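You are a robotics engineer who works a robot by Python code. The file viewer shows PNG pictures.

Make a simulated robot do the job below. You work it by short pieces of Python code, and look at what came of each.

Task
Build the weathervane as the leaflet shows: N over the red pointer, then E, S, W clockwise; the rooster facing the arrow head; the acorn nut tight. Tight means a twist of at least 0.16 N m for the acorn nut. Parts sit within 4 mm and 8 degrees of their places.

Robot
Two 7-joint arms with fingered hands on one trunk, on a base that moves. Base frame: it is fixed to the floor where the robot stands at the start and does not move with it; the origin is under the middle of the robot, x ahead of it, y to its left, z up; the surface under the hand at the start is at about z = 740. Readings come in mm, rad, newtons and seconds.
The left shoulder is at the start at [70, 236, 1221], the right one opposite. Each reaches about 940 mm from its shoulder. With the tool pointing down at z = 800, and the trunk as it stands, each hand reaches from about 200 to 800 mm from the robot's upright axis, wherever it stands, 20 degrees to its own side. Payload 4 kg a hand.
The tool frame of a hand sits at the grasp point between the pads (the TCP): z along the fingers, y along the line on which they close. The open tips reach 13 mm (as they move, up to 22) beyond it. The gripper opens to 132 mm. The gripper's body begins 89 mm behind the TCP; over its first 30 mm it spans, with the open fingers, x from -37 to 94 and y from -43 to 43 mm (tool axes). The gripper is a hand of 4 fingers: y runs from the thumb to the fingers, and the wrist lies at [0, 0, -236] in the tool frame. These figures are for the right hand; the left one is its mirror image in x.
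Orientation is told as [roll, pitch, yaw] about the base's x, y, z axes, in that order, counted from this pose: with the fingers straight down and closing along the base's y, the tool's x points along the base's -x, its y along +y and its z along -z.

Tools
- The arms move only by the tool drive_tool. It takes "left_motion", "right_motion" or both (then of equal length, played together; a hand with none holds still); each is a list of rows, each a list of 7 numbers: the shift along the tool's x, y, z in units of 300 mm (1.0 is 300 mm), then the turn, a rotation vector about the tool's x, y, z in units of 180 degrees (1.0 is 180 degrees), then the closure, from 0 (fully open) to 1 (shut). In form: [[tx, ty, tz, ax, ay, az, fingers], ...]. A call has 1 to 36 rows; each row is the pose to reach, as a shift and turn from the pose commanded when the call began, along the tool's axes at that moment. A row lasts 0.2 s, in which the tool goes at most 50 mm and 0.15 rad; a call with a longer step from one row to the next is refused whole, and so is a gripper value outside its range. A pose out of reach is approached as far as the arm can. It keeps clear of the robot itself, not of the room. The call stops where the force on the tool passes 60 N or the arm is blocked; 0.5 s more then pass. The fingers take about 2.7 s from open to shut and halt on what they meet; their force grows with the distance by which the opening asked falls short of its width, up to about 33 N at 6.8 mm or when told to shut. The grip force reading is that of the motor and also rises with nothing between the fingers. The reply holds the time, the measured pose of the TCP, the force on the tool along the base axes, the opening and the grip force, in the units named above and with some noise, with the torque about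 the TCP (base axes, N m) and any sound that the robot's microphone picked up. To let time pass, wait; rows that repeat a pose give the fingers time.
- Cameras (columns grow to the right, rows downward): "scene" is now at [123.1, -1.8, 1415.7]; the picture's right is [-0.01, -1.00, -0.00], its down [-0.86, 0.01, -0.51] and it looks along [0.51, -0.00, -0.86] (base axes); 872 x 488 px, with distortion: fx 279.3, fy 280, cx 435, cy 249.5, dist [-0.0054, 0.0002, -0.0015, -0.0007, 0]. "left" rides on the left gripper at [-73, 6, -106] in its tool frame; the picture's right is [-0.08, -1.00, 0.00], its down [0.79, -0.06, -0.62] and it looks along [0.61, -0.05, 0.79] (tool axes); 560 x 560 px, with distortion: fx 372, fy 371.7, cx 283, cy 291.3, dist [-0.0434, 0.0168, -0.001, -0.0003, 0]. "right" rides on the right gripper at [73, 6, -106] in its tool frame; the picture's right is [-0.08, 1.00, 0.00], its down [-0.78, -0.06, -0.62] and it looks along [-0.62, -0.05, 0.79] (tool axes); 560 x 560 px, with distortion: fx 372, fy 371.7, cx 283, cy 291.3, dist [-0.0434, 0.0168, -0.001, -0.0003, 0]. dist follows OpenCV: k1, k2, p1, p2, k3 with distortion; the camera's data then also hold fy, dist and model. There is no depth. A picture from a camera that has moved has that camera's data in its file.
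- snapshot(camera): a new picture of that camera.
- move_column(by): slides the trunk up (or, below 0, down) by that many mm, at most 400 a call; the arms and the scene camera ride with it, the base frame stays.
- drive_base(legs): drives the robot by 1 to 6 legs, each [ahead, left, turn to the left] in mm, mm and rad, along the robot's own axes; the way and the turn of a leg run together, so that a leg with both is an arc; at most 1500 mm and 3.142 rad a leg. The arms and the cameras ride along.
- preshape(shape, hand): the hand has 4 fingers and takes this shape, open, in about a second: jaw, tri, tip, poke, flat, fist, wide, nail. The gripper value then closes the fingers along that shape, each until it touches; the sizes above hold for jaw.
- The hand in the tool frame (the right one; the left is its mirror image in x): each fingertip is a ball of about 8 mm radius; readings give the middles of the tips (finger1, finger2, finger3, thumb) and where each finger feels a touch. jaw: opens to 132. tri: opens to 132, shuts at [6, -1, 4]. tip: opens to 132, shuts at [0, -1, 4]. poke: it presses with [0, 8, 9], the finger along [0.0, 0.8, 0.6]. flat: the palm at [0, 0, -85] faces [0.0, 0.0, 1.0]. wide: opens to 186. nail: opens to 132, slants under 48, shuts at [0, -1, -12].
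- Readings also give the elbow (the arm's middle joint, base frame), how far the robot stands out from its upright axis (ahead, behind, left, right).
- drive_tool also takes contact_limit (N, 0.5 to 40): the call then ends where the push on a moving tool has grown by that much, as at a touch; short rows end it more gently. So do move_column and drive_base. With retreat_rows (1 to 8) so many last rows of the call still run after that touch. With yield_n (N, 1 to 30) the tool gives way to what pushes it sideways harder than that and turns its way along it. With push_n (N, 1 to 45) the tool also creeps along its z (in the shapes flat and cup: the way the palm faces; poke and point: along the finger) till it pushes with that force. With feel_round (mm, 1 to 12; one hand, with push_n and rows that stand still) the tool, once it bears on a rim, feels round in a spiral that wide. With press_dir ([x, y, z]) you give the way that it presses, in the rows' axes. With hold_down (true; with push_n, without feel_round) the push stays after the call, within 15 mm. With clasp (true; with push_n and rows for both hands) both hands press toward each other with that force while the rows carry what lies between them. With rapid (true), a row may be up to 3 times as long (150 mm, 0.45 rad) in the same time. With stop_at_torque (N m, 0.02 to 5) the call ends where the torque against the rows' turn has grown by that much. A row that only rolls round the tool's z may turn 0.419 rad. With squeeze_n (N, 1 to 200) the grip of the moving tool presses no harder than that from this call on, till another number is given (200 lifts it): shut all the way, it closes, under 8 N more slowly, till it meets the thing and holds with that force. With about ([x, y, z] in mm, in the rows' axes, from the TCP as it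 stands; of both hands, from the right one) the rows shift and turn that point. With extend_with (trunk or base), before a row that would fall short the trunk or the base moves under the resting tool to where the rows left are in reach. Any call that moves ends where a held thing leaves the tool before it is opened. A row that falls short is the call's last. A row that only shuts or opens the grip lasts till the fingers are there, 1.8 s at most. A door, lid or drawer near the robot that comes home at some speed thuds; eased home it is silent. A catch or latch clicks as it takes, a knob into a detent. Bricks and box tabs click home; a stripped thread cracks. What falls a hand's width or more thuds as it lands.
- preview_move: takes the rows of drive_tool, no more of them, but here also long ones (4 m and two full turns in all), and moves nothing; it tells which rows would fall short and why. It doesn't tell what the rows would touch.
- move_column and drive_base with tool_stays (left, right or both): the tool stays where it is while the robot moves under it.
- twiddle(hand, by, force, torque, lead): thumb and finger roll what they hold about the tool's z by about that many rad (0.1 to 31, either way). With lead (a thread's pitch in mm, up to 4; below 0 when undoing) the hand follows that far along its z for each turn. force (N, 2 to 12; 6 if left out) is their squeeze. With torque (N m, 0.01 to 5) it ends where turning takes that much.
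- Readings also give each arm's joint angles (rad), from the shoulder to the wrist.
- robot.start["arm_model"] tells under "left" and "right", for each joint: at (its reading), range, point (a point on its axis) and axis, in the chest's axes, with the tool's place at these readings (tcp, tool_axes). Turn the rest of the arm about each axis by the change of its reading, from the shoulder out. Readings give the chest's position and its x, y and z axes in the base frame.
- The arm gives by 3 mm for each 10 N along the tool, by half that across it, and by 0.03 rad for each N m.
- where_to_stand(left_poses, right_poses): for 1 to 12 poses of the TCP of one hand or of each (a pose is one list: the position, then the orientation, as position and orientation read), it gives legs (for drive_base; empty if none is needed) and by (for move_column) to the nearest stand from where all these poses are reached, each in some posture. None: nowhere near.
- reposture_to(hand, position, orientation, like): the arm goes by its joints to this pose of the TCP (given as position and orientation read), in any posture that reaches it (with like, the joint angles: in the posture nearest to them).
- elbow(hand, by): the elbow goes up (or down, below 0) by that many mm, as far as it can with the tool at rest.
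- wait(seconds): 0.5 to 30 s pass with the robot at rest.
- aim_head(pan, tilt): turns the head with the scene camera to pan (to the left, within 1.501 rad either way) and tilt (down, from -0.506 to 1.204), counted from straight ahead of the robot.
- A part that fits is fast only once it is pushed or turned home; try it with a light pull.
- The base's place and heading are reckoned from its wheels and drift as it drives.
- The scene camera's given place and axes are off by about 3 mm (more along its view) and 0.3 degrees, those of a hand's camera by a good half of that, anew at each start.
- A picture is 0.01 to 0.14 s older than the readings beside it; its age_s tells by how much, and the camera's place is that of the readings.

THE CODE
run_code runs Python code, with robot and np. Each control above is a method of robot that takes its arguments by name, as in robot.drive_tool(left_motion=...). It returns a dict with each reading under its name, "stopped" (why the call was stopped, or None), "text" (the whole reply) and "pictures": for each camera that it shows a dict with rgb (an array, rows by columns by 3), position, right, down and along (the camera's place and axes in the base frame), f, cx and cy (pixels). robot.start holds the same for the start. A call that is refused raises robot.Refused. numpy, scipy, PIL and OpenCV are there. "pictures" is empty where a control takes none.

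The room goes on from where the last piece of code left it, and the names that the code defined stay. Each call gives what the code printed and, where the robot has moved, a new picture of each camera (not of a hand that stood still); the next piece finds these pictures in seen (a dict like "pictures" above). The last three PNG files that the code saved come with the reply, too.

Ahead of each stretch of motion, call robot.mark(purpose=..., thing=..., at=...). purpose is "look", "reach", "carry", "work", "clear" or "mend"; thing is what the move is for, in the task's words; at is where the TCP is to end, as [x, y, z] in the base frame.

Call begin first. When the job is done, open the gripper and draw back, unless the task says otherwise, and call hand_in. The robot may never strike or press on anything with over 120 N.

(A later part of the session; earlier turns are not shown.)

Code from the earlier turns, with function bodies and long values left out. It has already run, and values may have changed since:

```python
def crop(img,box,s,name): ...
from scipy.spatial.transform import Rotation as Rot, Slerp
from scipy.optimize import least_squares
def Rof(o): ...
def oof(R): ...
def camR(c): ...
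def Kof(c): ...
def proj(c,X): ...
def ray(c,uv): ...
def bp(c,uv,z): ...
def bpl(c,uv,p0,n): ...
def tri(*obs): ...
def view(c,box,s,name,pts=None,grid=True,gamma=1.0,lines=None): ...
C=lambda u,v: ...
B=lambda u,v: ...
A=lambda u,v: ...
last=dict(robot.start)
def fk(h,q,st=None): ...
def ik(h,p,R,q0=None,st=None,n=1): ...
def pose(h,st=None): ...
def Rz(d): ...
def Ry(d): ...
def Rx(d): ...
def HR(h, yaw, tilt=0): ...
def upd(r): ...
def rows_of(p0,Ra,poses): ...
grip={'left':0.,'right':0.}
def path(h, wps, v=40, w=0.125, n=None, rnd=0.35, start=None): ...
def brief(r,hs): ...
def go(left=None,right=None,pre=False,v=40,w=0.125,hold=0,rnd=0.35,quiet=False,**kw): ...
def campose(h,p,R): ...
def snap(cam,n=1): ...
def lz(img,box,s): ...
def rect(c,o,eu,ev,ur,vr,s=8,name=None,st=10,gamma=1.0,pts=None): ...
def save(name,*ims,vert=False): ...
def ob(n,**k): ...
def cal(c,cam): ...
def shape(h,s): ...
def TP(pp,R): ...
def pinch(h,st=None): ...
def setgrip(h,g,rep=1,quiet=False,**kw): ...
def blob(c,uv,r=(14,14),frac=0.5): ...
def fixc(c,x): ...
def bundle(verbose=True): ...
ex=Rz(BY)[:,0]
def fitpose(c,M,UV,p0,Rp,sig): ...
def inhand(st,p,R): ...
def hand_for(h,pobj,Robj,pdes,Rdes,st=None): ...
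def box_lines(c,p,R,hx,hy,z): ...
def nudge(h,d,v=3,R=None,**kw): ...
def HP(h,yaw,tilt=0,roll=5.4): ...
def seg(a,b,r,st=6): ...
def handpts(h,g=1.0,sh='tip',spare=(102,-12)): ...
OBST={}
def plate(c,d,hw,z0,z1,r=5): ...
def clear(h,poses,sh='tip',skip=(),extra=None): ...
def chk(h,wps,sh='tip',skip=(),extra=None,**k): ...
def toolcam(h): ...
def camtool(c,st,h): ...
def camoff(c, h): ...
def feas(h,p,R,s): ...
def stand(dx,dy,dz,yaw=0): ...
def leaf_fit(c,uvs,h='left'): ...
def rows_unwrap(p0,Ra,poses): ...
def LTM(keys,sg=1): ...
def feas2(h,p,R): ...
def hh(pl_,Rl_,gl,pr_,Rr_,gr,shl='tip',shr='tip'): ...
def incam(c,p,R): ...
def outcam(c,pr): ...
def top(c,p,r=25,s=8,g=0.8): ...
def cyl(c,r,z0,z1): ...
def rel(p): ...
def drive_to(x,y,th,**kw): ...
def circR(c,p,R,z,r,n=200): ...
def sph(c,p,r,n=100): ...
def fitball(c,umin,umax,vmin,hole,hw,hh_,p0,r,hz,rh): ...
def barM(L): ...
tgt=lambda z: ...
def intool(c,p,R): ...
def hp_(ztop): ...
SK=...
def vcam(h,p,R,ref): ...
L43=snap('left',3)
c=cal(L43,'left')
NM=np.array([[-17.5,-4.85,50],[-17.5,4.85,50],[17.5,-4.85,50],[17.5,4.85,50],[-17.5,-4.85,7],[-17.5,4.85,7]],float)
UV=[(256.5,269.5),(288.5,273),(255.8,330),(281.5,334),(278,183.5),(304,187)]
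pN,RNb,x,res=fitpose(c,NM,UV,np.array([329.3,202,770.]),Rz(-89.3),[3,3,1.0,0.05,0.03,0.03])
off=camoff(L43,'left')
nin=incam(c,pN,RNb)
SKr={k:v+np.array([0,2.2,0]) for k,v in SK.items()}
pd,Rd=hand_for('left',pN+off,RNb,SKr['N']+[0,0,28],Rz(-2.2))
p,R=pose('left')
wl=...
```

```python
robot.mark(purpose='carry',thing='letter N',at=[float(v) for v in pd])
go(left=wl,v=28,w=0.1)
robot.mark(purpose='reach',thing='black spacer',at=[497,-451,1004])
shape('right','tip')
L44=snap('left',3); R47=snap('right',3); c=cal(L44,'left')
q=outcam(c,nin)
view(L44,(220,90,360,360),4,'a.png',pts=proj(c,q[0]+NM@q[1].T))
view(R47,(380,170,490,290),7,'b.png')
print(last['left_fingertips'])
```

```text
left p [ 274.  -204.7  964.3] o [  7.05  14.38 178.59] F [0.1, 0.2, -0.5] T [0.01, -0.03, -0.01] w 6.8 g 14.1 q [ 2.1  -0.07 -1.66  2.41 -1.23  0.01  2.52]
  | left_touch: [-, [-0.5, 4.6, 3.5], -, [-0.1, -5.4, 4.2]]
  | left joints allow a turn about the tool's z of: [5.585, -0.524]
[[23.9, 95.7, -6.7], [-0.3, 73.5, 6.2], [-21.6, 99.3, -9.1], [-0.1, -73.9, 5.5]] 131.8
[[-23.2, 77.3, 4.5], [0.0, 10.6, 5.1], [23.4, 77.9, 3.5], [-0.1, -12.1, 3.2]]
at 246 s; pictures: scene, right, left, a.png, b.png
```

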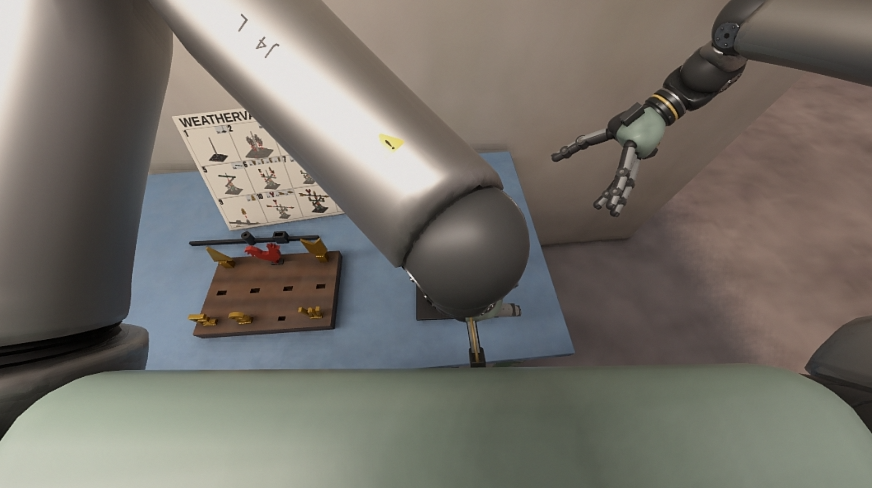

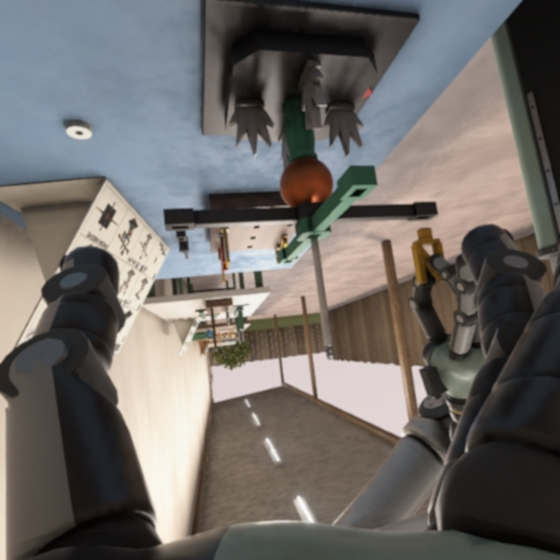

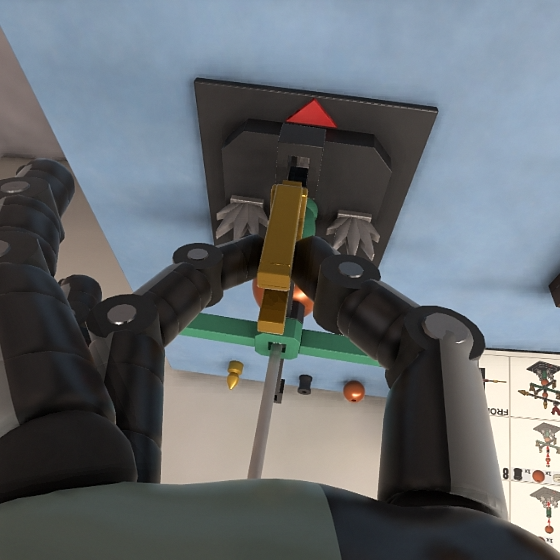

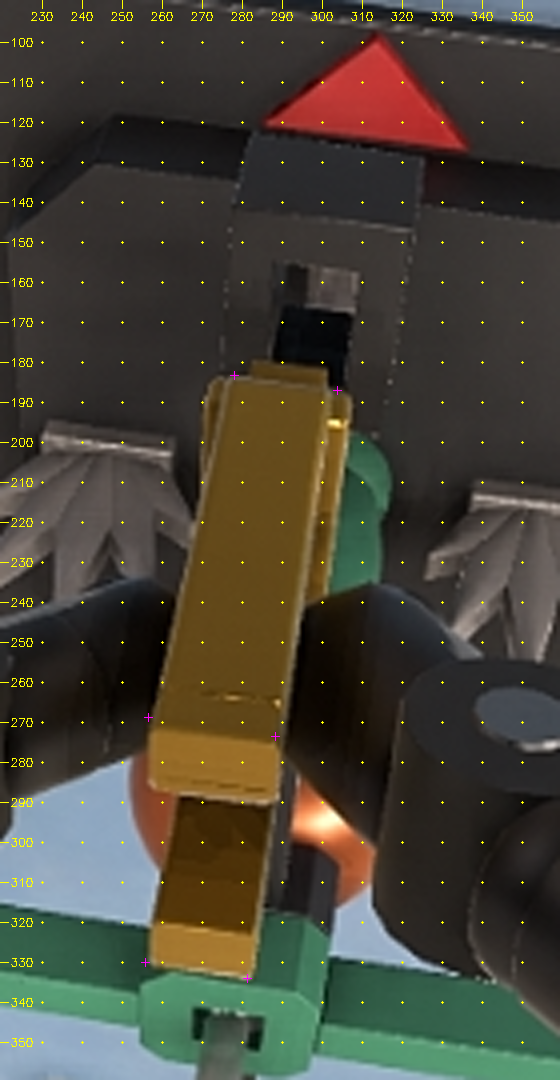

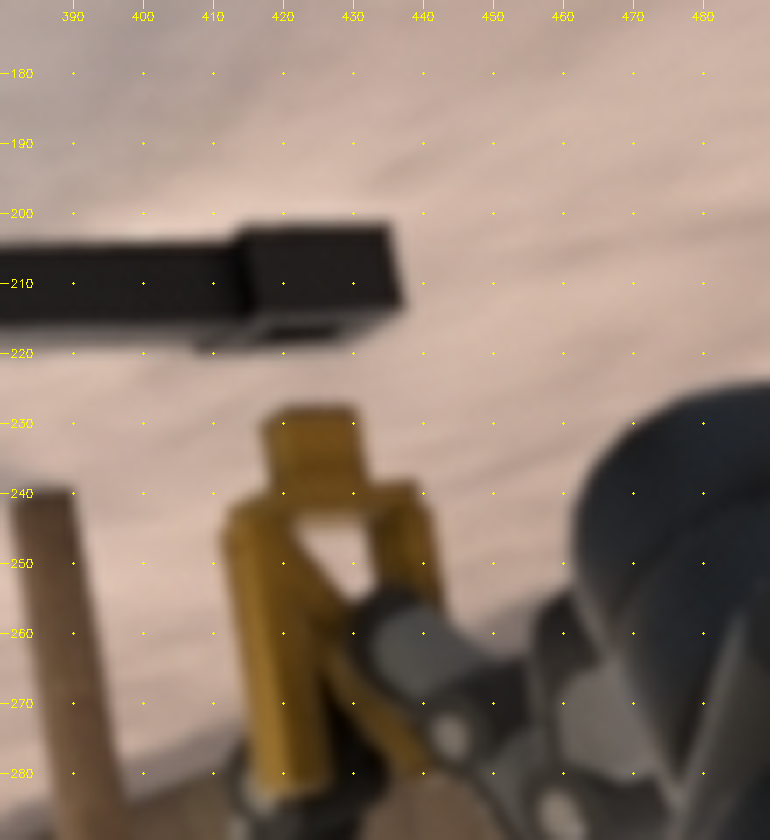

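```python
view(L44,(260,110,340,215),9,'a.png',gamma=0.6)
view(R47,(400,195,450,255),14,'b.png',gamma=0.7)
```

```text
at 246 s; pictures: a.png, b.png
```

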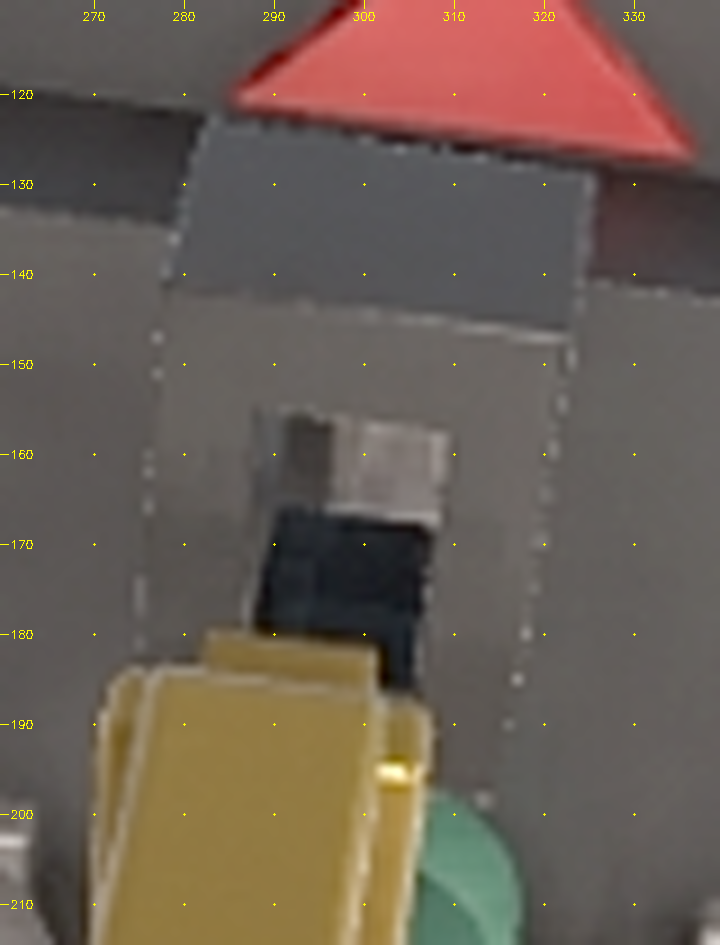

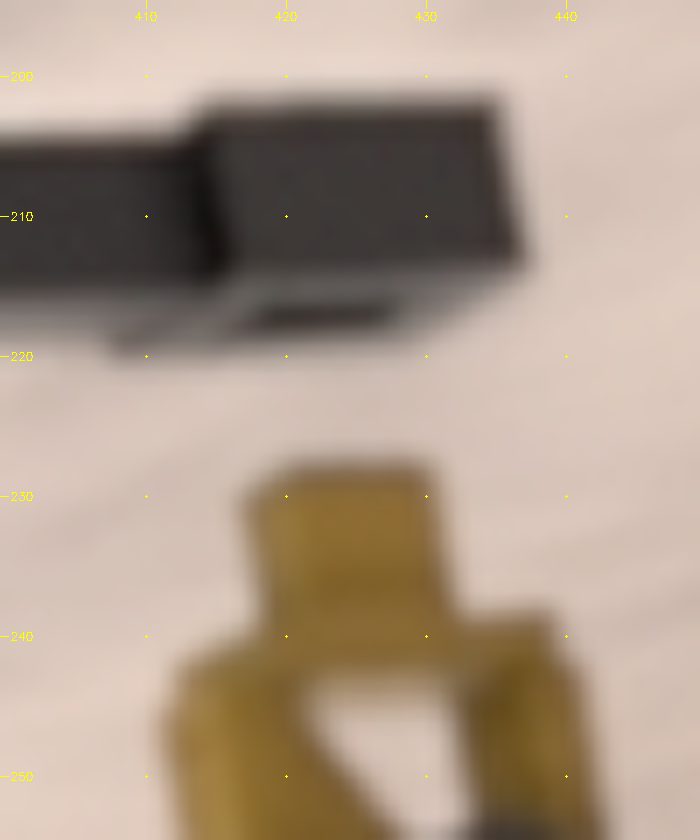

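```python
def jfit(cams,obsA,obsB,pA,RA,pB,RB,sigA=(3,3,3,.05,.05,.05),sigB=(3,3,1.5,.01,.01,.015),sigC=2.5):
    # obs: list of (cam index, model point, uv); cameras after the first get a free small shift
    n=len(cams)
    def un(x):
        a=pA+x[:3];Ra=RA@Rot.from_rotvec(x[3:6]).as_matrix();b=pB+x[6:9];Rb=RB@Rot.from_rotvec(x[9:12]).as_matrix()
        return a,Ra,b,Rb,[np.zeros(3)]+[x[12+3*i:15+3*i] for i in range(n-1)]
    def f(x):
        a,Ra,b,Rb,d=un(x); o=[]
        for obs,p_,R_ in((obsA,a,Ra),(obsB,b,Rb)):
            for i,m,uv in obs: o+=list((proj(cams[i],p_+R_@np.array(m,float)+d[i])[0]-uv)/0.4)
        return np.r_[o,x[:6]/sigA,x[6:12]/sigB,x[12:]/sigC]
    r=least_squares(f,np.zeros(12+3*(n-1))); a,Ra,b,Rb,d=un(r.x)
    k=2*(len(obsA)+len(obsB))
    print('res',np.round(r.fun[:k].reshape(-1,2)*0.4,1).tolist())
    print('A',a,np.degrees(Rot.from_matrix(Ra).as_euler('xyz')),'B',b,np.degrees(Rot.from_matrix(Rb).as_euler('xyz')),'camshift',d[1:])
    return a,Ra,b,Rb
TB=(7.25,3.9,14)
cr=cal(R47,'right')
oA=[(0,m,uv) for m,uv in zip(NM,[(256.5,271.7),(289,274.7),(256.5,331),(283,334),(275.7,183.5),(302.3,186.3)])]
oA+=[(0,(-7.25,-3.9,-14),(282.5,179.4)),(0,(-7.25,3.9,-14),(301.8,181.5))]
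oA+=[(1,(7.25,-3.9,-14),(420,227.7)),(1,(-7.25,-3.9,-14),(430.5,227.4)),(1,(7.25,3.9,-14),(416.8,230)),(1,(-14,-6.7,0),(439,238.2))]
oB=[(0,(-14,-10,0),(277.5,141.5)),(0,(-14,10,0),(323.3,147)),(0,(-14,-10,-16),(282.7,122.5)),(0,(-14,10,-16),(325.8,128.5)),(0,(-7.75,-4.4,0),(288,154.7)),(0,(-7.75,4.4,0),(309.6,157.3))]
oB+=[(1,(14,-10,0),(416,213.8)),(1,(-14,-10,0),(437.3,213.5)),(1,(14,-10,-16),(413.5,201.8)),(1,(-14,-10,-16),(435,201.3)),(1,(14,10,0),(407,219.7)),(1,(-14,10,0),(428.5,218.8))]
a,Ra,b,Rb=jfit([c,cr],oA,oB,q[0],q[1],SKr['N'],Rz(-2.2))
tab=a-14*Ra[:,2]; print('tab bottom in socket frame',(tab-b)@Rb)
a1,Ra1,b1,Rb1=jfit([c],[o for o in oA if o[0]==0],[o for o in oB if o[0]==0],q[0],q[1],SKr['N'],Rz(-2.2)); print((a1-14*Ra1[:,2]-b1)@Rb1)
print(camoff(L44,'left'))
```

```text
res [[0.5, -1.7], [-0.2, -0.6], [0.4, 0.9], [-0.5, 1.3], [0.1, 2.2], [-0.8, 2.5], [1.0, -2.3], [-0.4, -2.2], [-0.1, 0.1], [0.4, -0.3], [-0.7, -0.2], [0.6, -0.4], [0.2, -0.6], [-0.4, -0.3], [0.1, 0.3], [-0.4, -0.4], [1.4, 0.5], [-0.9, 0.4], [0.2, 0.6], [0.3, 0.2], [0.3, -0.8], [0.2, -0.9], [-0.2, 0.8], [-1.0, 0.9]]
A [ 275.35 -206.88  931.36] [-1.04 -0.78 -1.96] B [ 273.92 -205.96  903.33] [ 0.13  0.3  -1.91] camshift [array([-1.1 ,  4.45,  2.85])]
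tab bottom in socket frame [ 1.57 -1.09 14.05]
res [[0.5, -1.7], [-0.3, -0.6], [0.5, 0.7], [-0.5, 1.1], [0.1, 2.3], [-0.9, 2.6], [1.0, -2.2], [-0.5, -2.2], [-0.1, -0.8], [-0.0, -0.2], [-0.1, 0.0], [-0.0, -0.3], [1.1, 0.6], [-0.8, 0.6]]
A [ 275.51 -206.9   931.16] [-1.04 -0.73 -1.95] B [ 272.52 -205.84  905.8 ] [ 0.07 -0.04 -2.24] camshift []
[ 3.22 -1.19 11.37]
[ 0.78 -0.07 -0.72]
at 246 s; pictures: none, as the robot has not moved
```

```python
a2,Ra2,b2,Rb2=jfit([c,cr],oA[6:],oB,a,Ra,SKr['N'],Rz(-2.2),sigA=(3,3,3,.005,.02,.005),sigC=4)
print((a2-14*Ra2[:,2]-b2)@Rb2)
# refine the letter's own corner points in its frame, on the faces y=+-4.85
for m,uv in [(o[1],o[2]) for o in oA[:6]]:
    X=bpl(c,uv,a2+Ra2[:,2]*m[2],Ra2[:,2]); print(m,(X-a2)@Ra2)
im=rect(cr,b2+np.array([-1.1,4.45,2.85])*0+Rb2[:,1]*(-5),Rb2[:,0],Rb2[:,2],(-30,30),(-22,85),s=8,name='a.png',gamma=0.7)
```

```text
res [[0.5, -0.1], [-0.5, 0.0], [-0.1, 0.2], [0.3, -0.0], [-0.7, -0.0], [0.3, -0.1], [-0.2, -0.6], [-0.0, -0.3], [-0.1, 0.2], [0.0, -0.5], [1.2, 0.7], [-0.8, 0.6], [0.3, 0.5], [0.3, -0.1], [0.4, -0.8], [0.1, -0.9], [0.1, 0.6], [-0.9, 0.6]]
A [ 274.32 -206.64  934.57] [-1.07 -0.01 -1.99] B [ 272.47 -205.74  905.88] [ 0.15  0.04 -1.78] camshift [array([-2.48,  8.25, -1.27])]
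[ 1.86 -1.07 14.69]
[-17.5   -4.85  50.  ] [-20.39  -4.6   50.  ]
[-17.5    4.85  50.  ] [-20.91   4.88  50.  ]
[17.5  -4.85 50.  ] [12.34 -4.67 50.  ]
[17.5   4.85 50.  ] [11.97  4.93 50.  ]
[-17.5   -4.85   7.  ] [-20.08  -4.72   7.  ]
[-17.5    4.85   7.  ] [-20.25   4.97   7.  ]
at 246 s; pictures: a.png
```

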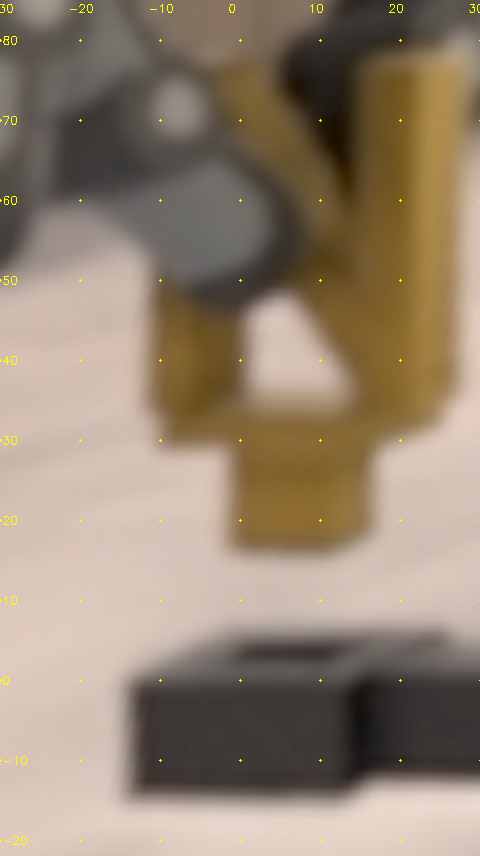

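```python
def place_step(h,ptab,Rl,pslot,Rs,dz,v=5,**kw):
    # ptab,Rl: part as seen; pslot,Rs: slot as seen (same picture); move by the relative difference
    p,R=pose(h); D=Rs@Rl.T
    pt=ptab+kw.pop('off',0)
    pn=pt+(pslot+Rs[:,2]*dz-ptab)+D@(p-pt)
    print('step',pn-p,np.degrees(Rot.from_matrix(D).as_rotvec()))
    return go(**{h:[(pn,D@R,grip[h])]},v=v,**kw)
robot.mark(purpose='carry',thing='letter N',at=[272.,-204.,936.])
place_step('left',a2-14*Ra2[:,2],Ra2,b2,Rz(-2.0),3.0)
L45=snap('left',3); R48=snap('right',3)
view(L45,(255,125,345,230),8,'a.png',gamma=0.6)
view(R48,(400,190,450,250),14,'b.png',gamma=0.7)
```

```text
step [ -1.85   0.35 -11.66] [ 1.07 -0.02 -0.01]
left p [ 271.7 -205.6  954.2] o [  5.96  14.21 178.13] F [-0.1, 1.4, -0.1] T [-0.03, 0.01, 0.0] w 6.8 g 14.3 q [ 2.08 -0.1  -1.68  2.4  -1.23 -0.01  2.53]
  | left_touch: [-, [-0.4, 4.6, 4.0], -, [-0.8, -5.0, 3.4]]
  | left joints allow a turn about the tool's z of: [5.585, -0.349]
at 248 s; pictures: scene, left, a.png, b.png
```

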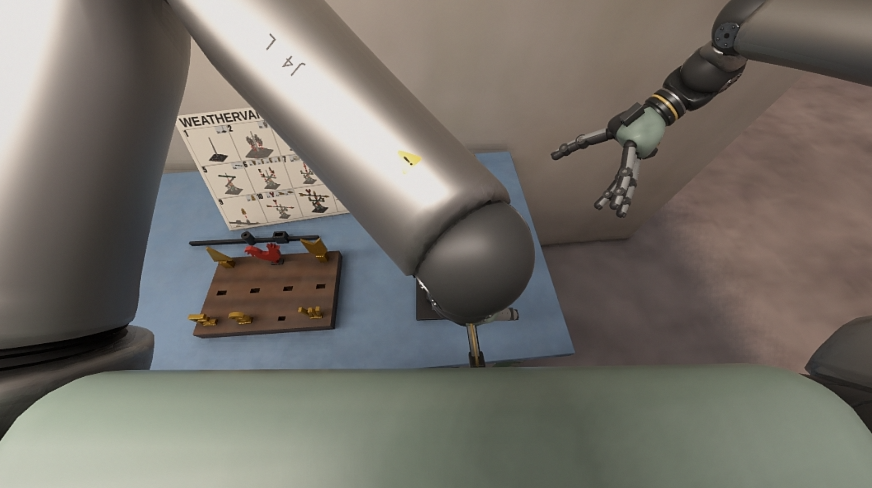

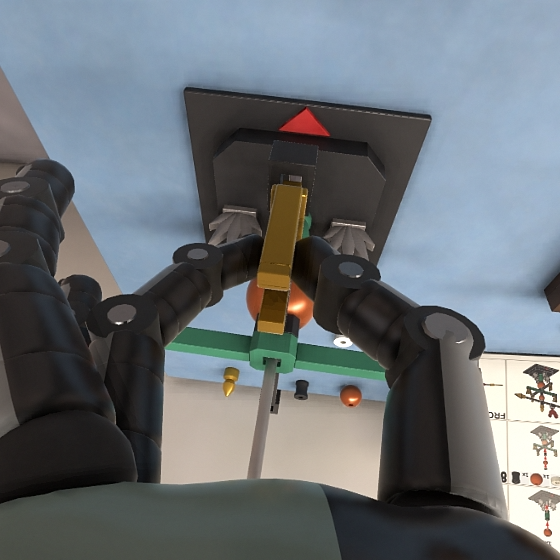

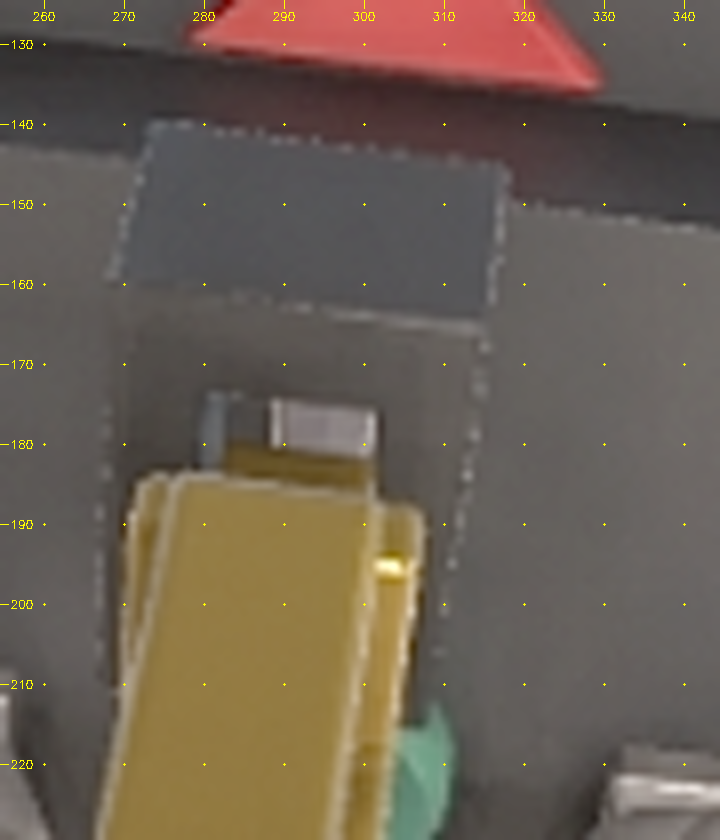

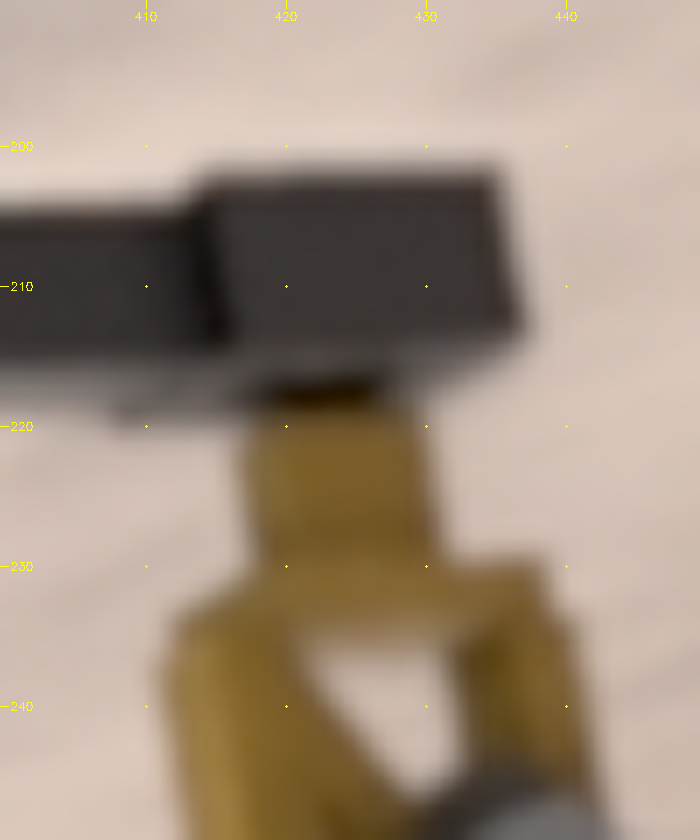

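```python
c=cal(L45,'left'); cr=cal(R48,'right')
oA2=[(0,(-7.25,-3.9,-14),(282.5,179.4)),(0,(-7.25,3.9,-14),(301.7,181.5)),(1,(7.25,-3.9,-14),(419.2,218.7)),(1,(-7.25,-3.9,-14),(429.6,218.4)),(1,(7.25,3.9,-14),(416.1,221)),(1,(-14,-6.7,0),(438.3,229.1))]
oB2=[(0,(-14,-10,0),(268.3,159.8)),(0,(-14,10,0),(316,165.6)),(0,(-14,-10,-16),(273.3,139.3)),(0,(-14,10,-16),(318.2,145)),(0,(-7.75,-4.4,0),(279.7,173.4)),(0,(-7.75,4.4,0),(301.7,175.7))]+[o for o in oB if o[0]==1]
a3,Ra3,b3,Rb3=jfit([c,cr],oA2,oB2,a2+[-1.9,1,-11],Rz(-2.2),b2,Rz(-2.0),sigA=(3,3,3,.005,.02,.005),sigC=4)
print((a3-14*Ra3[:,2]-b3)@Rb3)
```

```text
res [[0.4, -0.2], [-0.5, -0.0], [-0.2, 0.2], [0.3, 0.1], [-0.8, 0.2], [0.1, -0.0], [-0.2, -0.2], [-0.2, -0.5], [0.1, 0.2], [-0.0, -0.4], [1.0, 0.5], [-0.6, 0.6], [0.3, 0.4], [0.3, -0.1], [0.4, -0.9], [0.1, -1.0], [0.1, 0.6], [-0.8, 0.5]]
A [ 271.94 -205.65  924.32] [-0.02  0.52 -2.23] B [ 272.2  -206.45  906.93] [ 0.06  0.03 -1.74] camshift [array([-1.9 ,  8.59, -2.24])]
[-0.4   0.8   3.39]
at 248 s; pictures: none, as the robot has not moved
```

```python
def lower(h,dxy,dz,lim=5,v=2.5,first=1.0):
    p,R=pose(h); d=np.r_[dxy,0.]
    return go(**{h:[(p+d-[0,0,first],R,grip[h]),(p+d-[0,0,dz],R,grip[h])]},v=v,rnd=0.1,contact_limit=lim)
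lower('left',[0.3,-0.8],21)
L46=snap('left',3); R49=snap('right',3)
view(L46,(245,145,345,260),7,'a.png',gamma=0.6)
view(R49,(400,190,450,270),10,'b.png',gamma=0.7)
```

```text
left p [ 271.2 -203.5  933.9] o [  5.84  14.27 178.19] F [-0.6, 0.5, 0.6] T [0.01, -0.06, -0.01] w 6.8 g 13.9 q [ 2.05 -0.14 -1.75  2.39 -1.21 -0.07  2.54]
  | left_touch: [-, [0.6, 5.3, 4.2], -, [0.0, -5.0, 4.1]]
  | left joints allow a turn about the tool's z of: [5.585, -0.349]
at 251 s; pictures: scene, left, a.png, b.png
```

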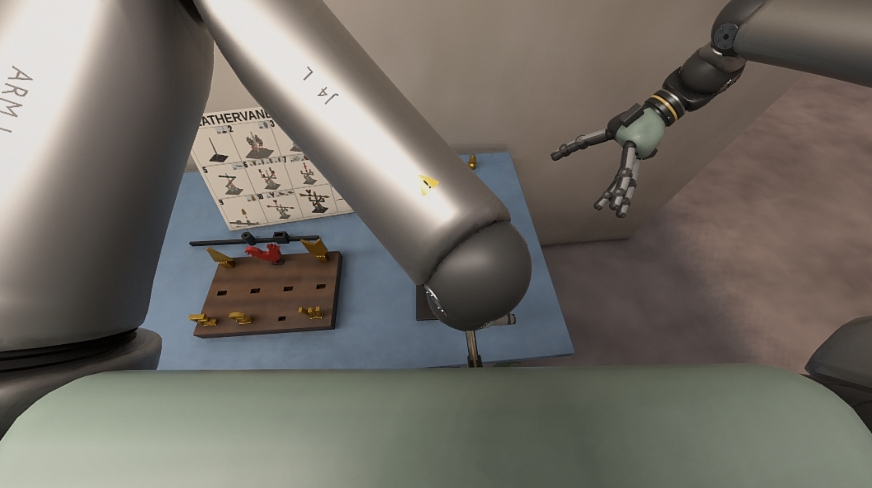

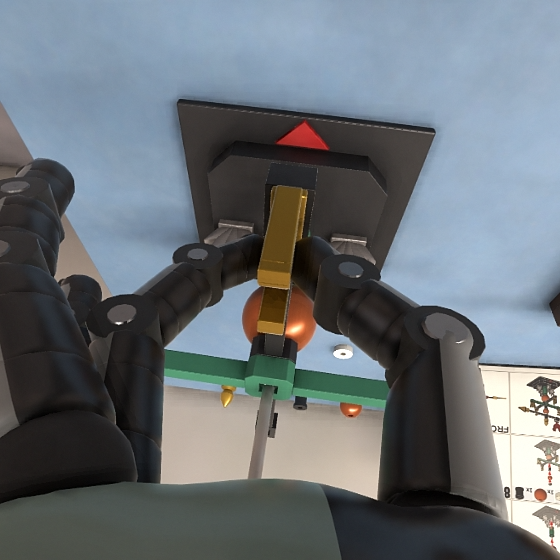

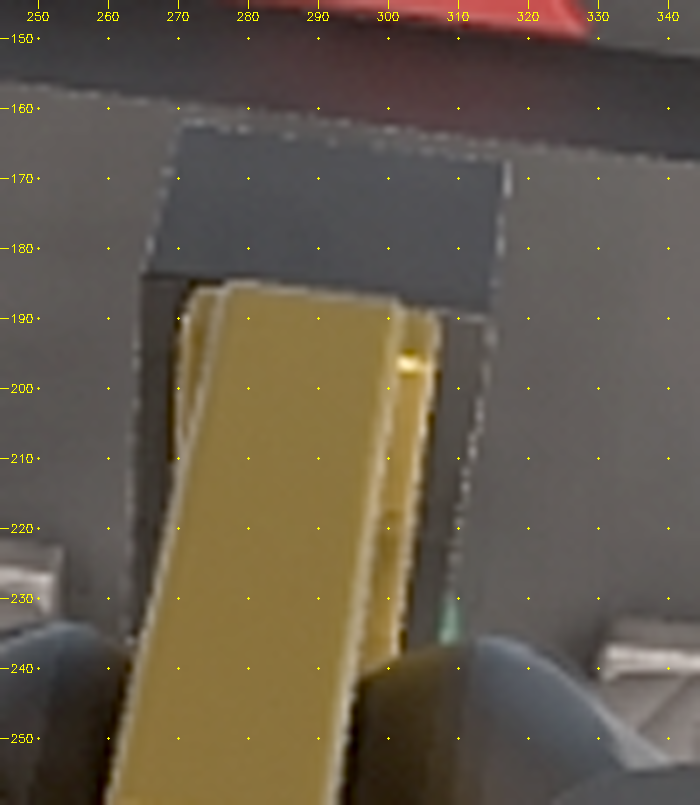

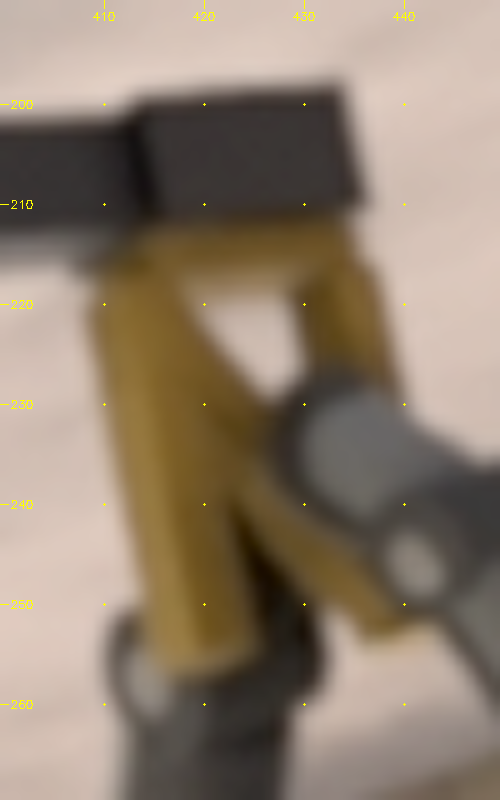

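```python
robot.mark(purpose='clear',thing='letter N',at=[275,-200,990])
setgrip('left',0.8,1,quiet=True)
p,R=pose('left')
OBST['Np']=np.array([np.r_[SK['N'][:2]+ex[:2]*s,z,5] for s in np.arange(-13,14,4) for z in np.arange(910,953,5)])
RS=HP('left',90.3,10)
wl=[(p+[4,0,46],R,0.8),(np.array([310,-160,988.]),HP('left',168,12,7),0.8),(np.array([370,-45,975.]),HP('left',135,8,6),0.8),(np.array([385,110,925.]),HP('left',102,9,6),0.8),(TP([340,260,868],RS),RS,0.8),(TP([329.3,282,845],RS),RS,0.8)]
chk('left',wl,'tip'); r=go(left=wl,v=40,w=0.125,pre=True)
if 'every row' in r['text']:
    robot.mark(purpose='reach',thing='letter S',at=[float(v) for v in wl[-1][0]])
    go(left=wl,v=40,w=0.125)
    L47=snap('left',3); c=cal(L47,'left'); R50=snap('right',3)
    view(L47,(240,100,340,280),5,'a.png',pts=proj(c,[[329.3,282,798],[329.3,296,770],[329.3,282,819]]))
    view(R50,(150,150,460,290),4,'b.png',gamma=0.7)
```

```text
clear {'S': (19, 62), 'barB': (23, 0), 'Np': (4, 1)}
19 rows: every row is in reach
left fingertips at the last pose, as now bent (base frame): [[227.0, 308.0, 865.0], [305.0, 282.0, 845.0], [228.0, 263.0, 873.0], [350.0, 282.0, 843.0]]
left p [328.  282.1 847. ] o [ 5.67  9.91 90.58] F [-0.2, 0.7, -0.6] T [0.0, -0.02, 0.01] w 29.2 g 0.0 q [ 1.94  1.67 -2.12  2.12 -1.43  0.08 -1.05]
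  | left joints allow a turn about the tool's z of: [1.92, -4.014]
at 257 s; pictures: scene, left, a.png, b.png
```

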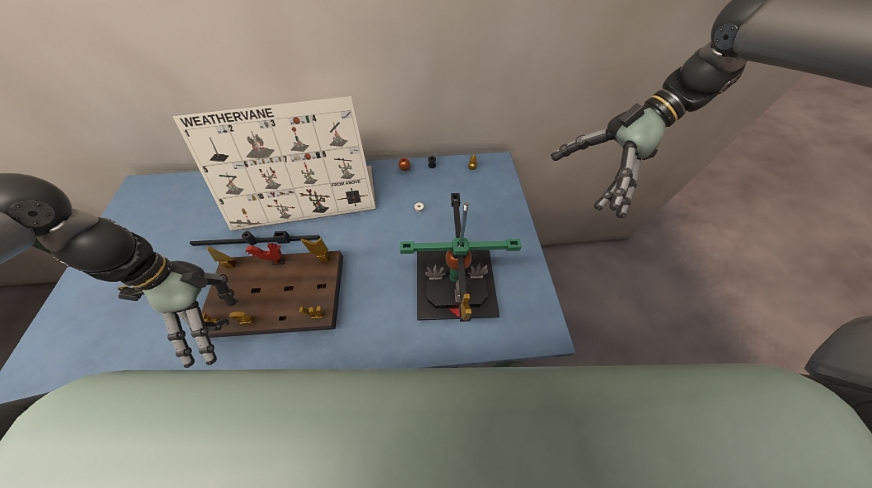

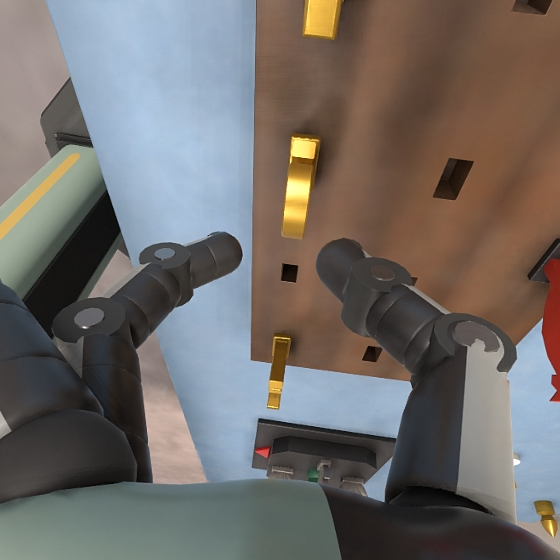

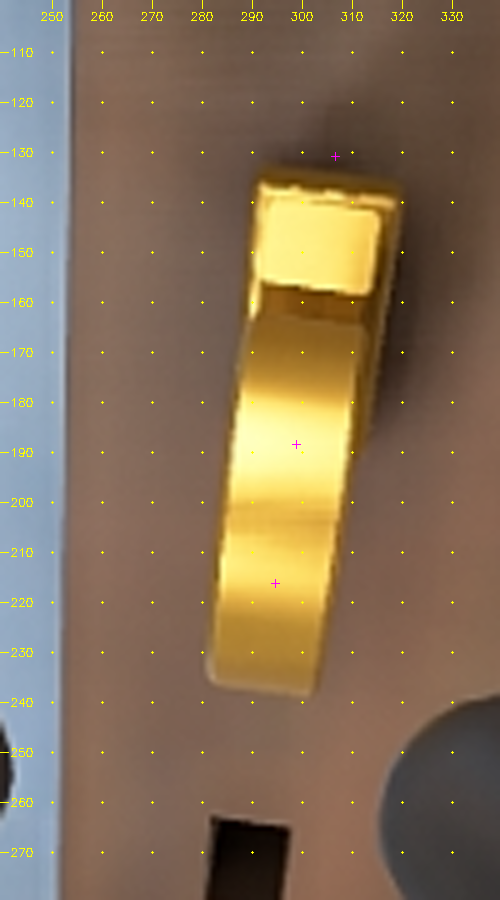

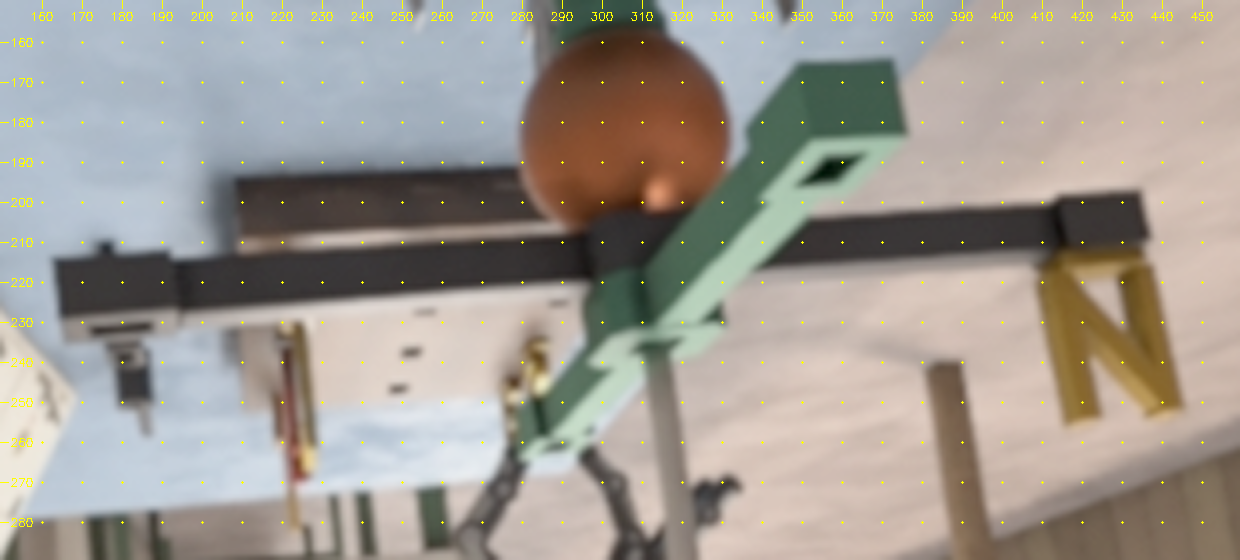

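```python
off=camoff(L47,'left'); print(off)
print([bp(c,uv,770) for uv in [(291,132.5),(320.5,135.5),(282,263),(298,265)]])
print([bp(c,uv,815) for uv in [(281,235),(302.5,238.5)]],[bp(c,uv,812) for uv in [(285.5,190),(309.5,192)]])
```

```text
[ 1.09  1.21 -1.08]
[array([321.95, 294.21, 770.  ]), array([336.14, 294.5 , 770.  ]), array([323.55, 207.78, 770.  ]), array([333.99, 207.84, 770.  ])]
[array([324.1 , 267.89, 815.  ]), array([333.85, 267.45, 815.  ])] [array([324.19, 289.31, 812.  ]), array([334.07, 289.78, 812.  ])]
at 257 s; pictures: none, as the robot has not moved
```

```python
RS=HP('left',90.5,10,6)
tp=TP(np.array([329.1,281.3,799])+off,RS)
robot.mark(purpose='reach',thing='letter S',at=[float(v) for v in tp])
go(left=[(tp+[0,0,22],RS,0.8),(tp,RS,0.82)],v=18)
L48=snap('left',3); c=cal(L48,'left')
print(pinch('left')-camoff(L48,'left'),camoff(L48,'left'))
view(L48,(220,160,340,360),5,'a.png',pts=proj(c,[[322,294.3,770],[336.1,294.4,770]]))
```

```text
left p [331.2 282.2 802.5] o [ 5.67  9.91 90.58] F [-0.2, -0.3, 0.7] T [-0.05, 0.01, 0.01] w 23.8 g 0.2 q [ 1.84  1.61 -2.19  2.05 -1.26  0.03 -1.09]
  | left joints allow a turn about the tool's z of: [1.92, -4.014]
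[331.97 283.25 797.5 ] [-0.31 -1.89  1.02]
at 259 s; pictures: scene, left, a.png
```

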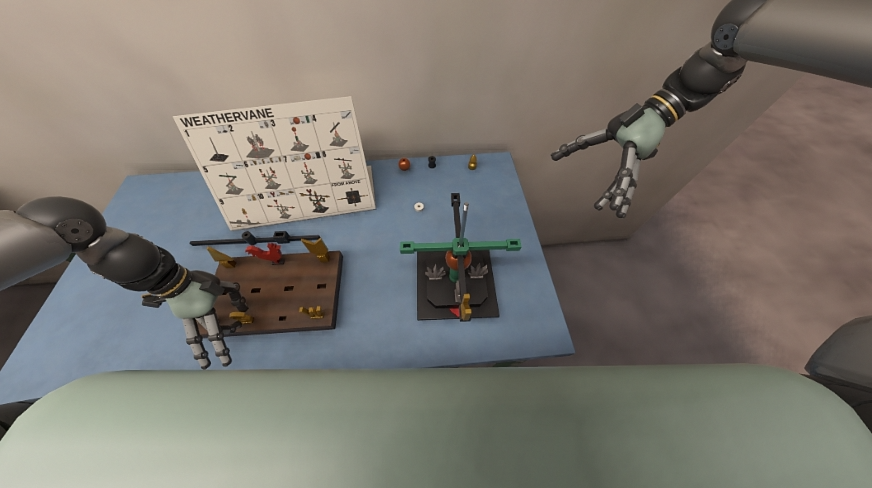

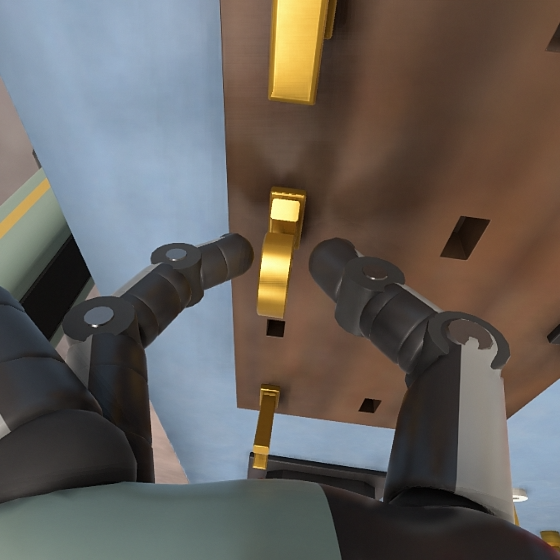

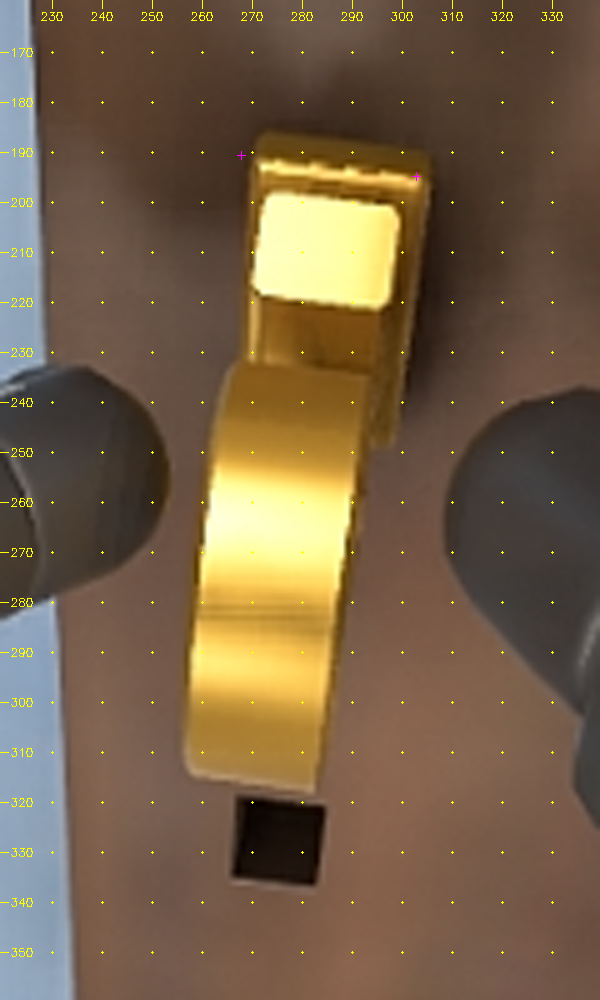

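```python
r=upd(robot.drive_tool(left_motion=[[0,0.5/300,-1.0/300,0,0,0,1.0]]*3,squeeze_n=14)); grip['left']=1.0; brief(r,['left']); print(last['left_fingertips'])
L49=snap('left',3); c=cal(L49,'left')
print(pinch('left')-camoff(L49,'left'),camoff(L49,'left'))
view(L49,(220,160,340,360),5,'a.png')
```

```text
left p [329.2 283.6 804.2] o [ 5.67  9.91 90.58] F [-1.3, -0.2, 0.8] T [-0.03, 0.05, -0.02] w 4.7 g 10.7 q [ 1.84  1.62 -2.19  2.05 -1.27  0.03 -1.09]
  | left_touch: [-, [0.1, 5.4, 5.9], -, [0.2, -4.9, 3.4]]
  | left joints allow a turn about the tool's z of: [1.92, -4.014]
[[-22.6, 103.4, -13.8], [-0.3, 11.7, 6.1], [23.0, 101.5, -12.0], [-0.3, -13.7, 3.6]]
[332.34 282.44 799.67] [-2.61  0.61 -0.38]
at 260 s; pictures: scene, left, a.png
```

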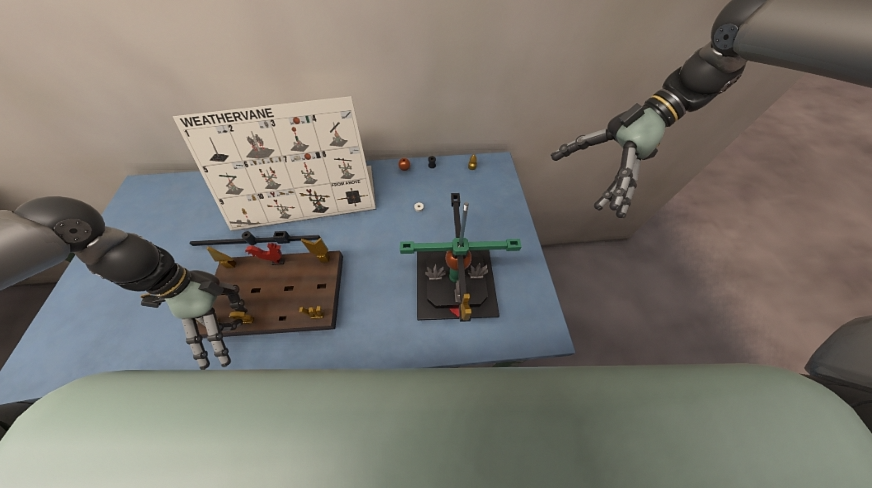

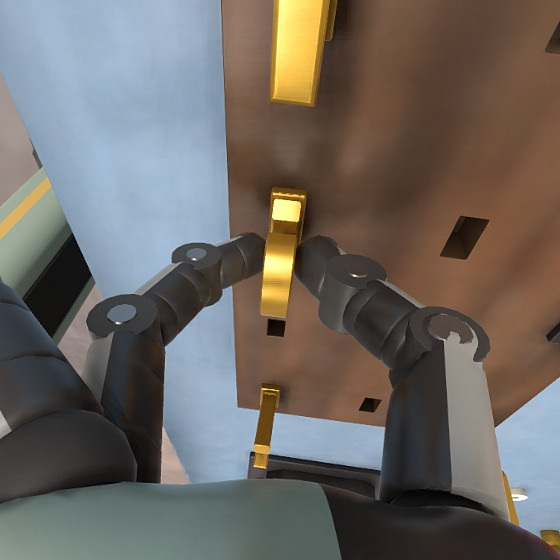

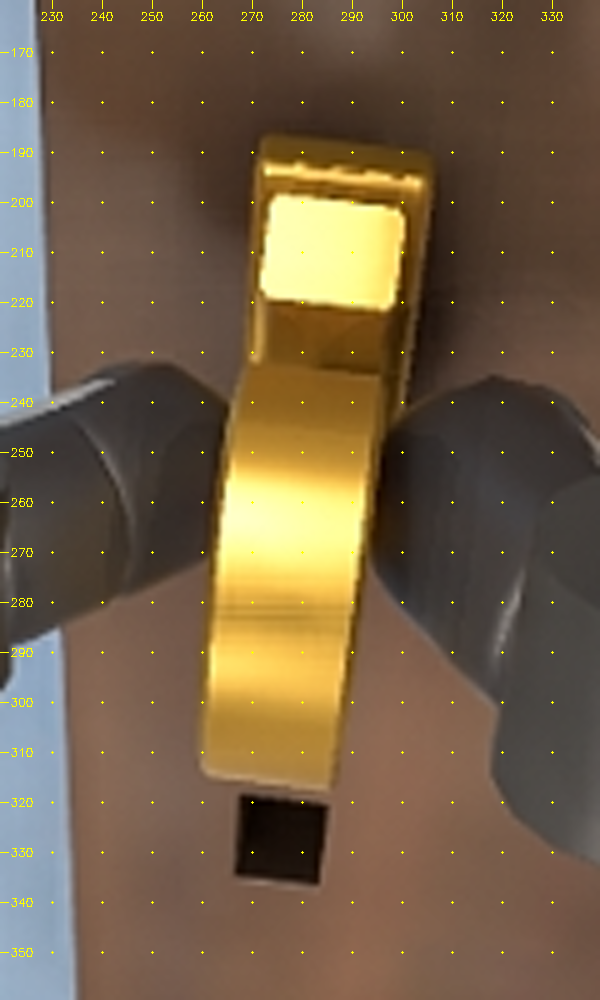

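```python
def letter_from_shoulder(c,uv1,uv2,z=772.5):
    A_,B_=bp(c,uv1,z),bp(c,uv2,z); print('shoulder',A_,B_)
    return (A_+B_)/2+np.array([0,-14,0])
off=camoff(L49,'left')
pS=letter_from_shoulder(c,(271.5,186),(306.5,190)); RSb=Rz(-89.7)@Rx(-1)
sin_=incam(c,pS,RSb)
pd,Rd=hand_for('left',pS+off,RSb,np.array([543.5,-215,911+28]),Rz(-2.0)@Ry(-1.0))
print(pd,np.degrees(oof(Rd)))
p,R=pose('left')
wl=[(p+[0,0,24],R,1),(p+[14,-8,75],R,1),(np.array([430,130,945.]),HP('left',112,10,6),1),(np.array([525,-60,985.]),HP('left',155,10,6),1),(pd+[0,25,12],Rd,1),(pd,Rd,1)]
OBST.pop('S',None)
chk('left',wl,'tip'); r=go(left=wl,v=28,w=0.1,pre=True)
if 'every row' in r['text']:
    robot.mark(purpose='carry',thing='letter S',at=[float(v) for v in pd])
    go(left=wl,v=28,w=0.1)
    L50=snap('left',3); R51=snap('right',3)
    view(L50,(255,110,345,240),7,'a.png',gamma=0.6)
    view(R51,(150,200,230,310),9,'b.png',gamma=0.7)
```

```text
shoulder [323.76 295.06 772.5 ] [337.74 295.25 772.5 ]
[ 541.13 -214.4   971.05] [  4.66  10.92 178.11]
clear {'rod': (13, 64)}
25 rows: left hand would fall short: row 19, 20, 21, 22, 23, 24, 25 (row 19: joint 1, 2 at its end (1 is at the shoulder); short by 11.0 mm and 0.035 rad; another posture of the arm reaches the last pose; with extend_with the robot looks for a place from which the rows are in reach)
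left fingertips at the last pose, as now bent (base frame): [[509.0, -315.0, 989.0], [540.0, -226.0, 967.0], [555.0, -316.0, 997.0], [541.0, -201.0, 967.0]]
at 260 s; pictures: scene
```

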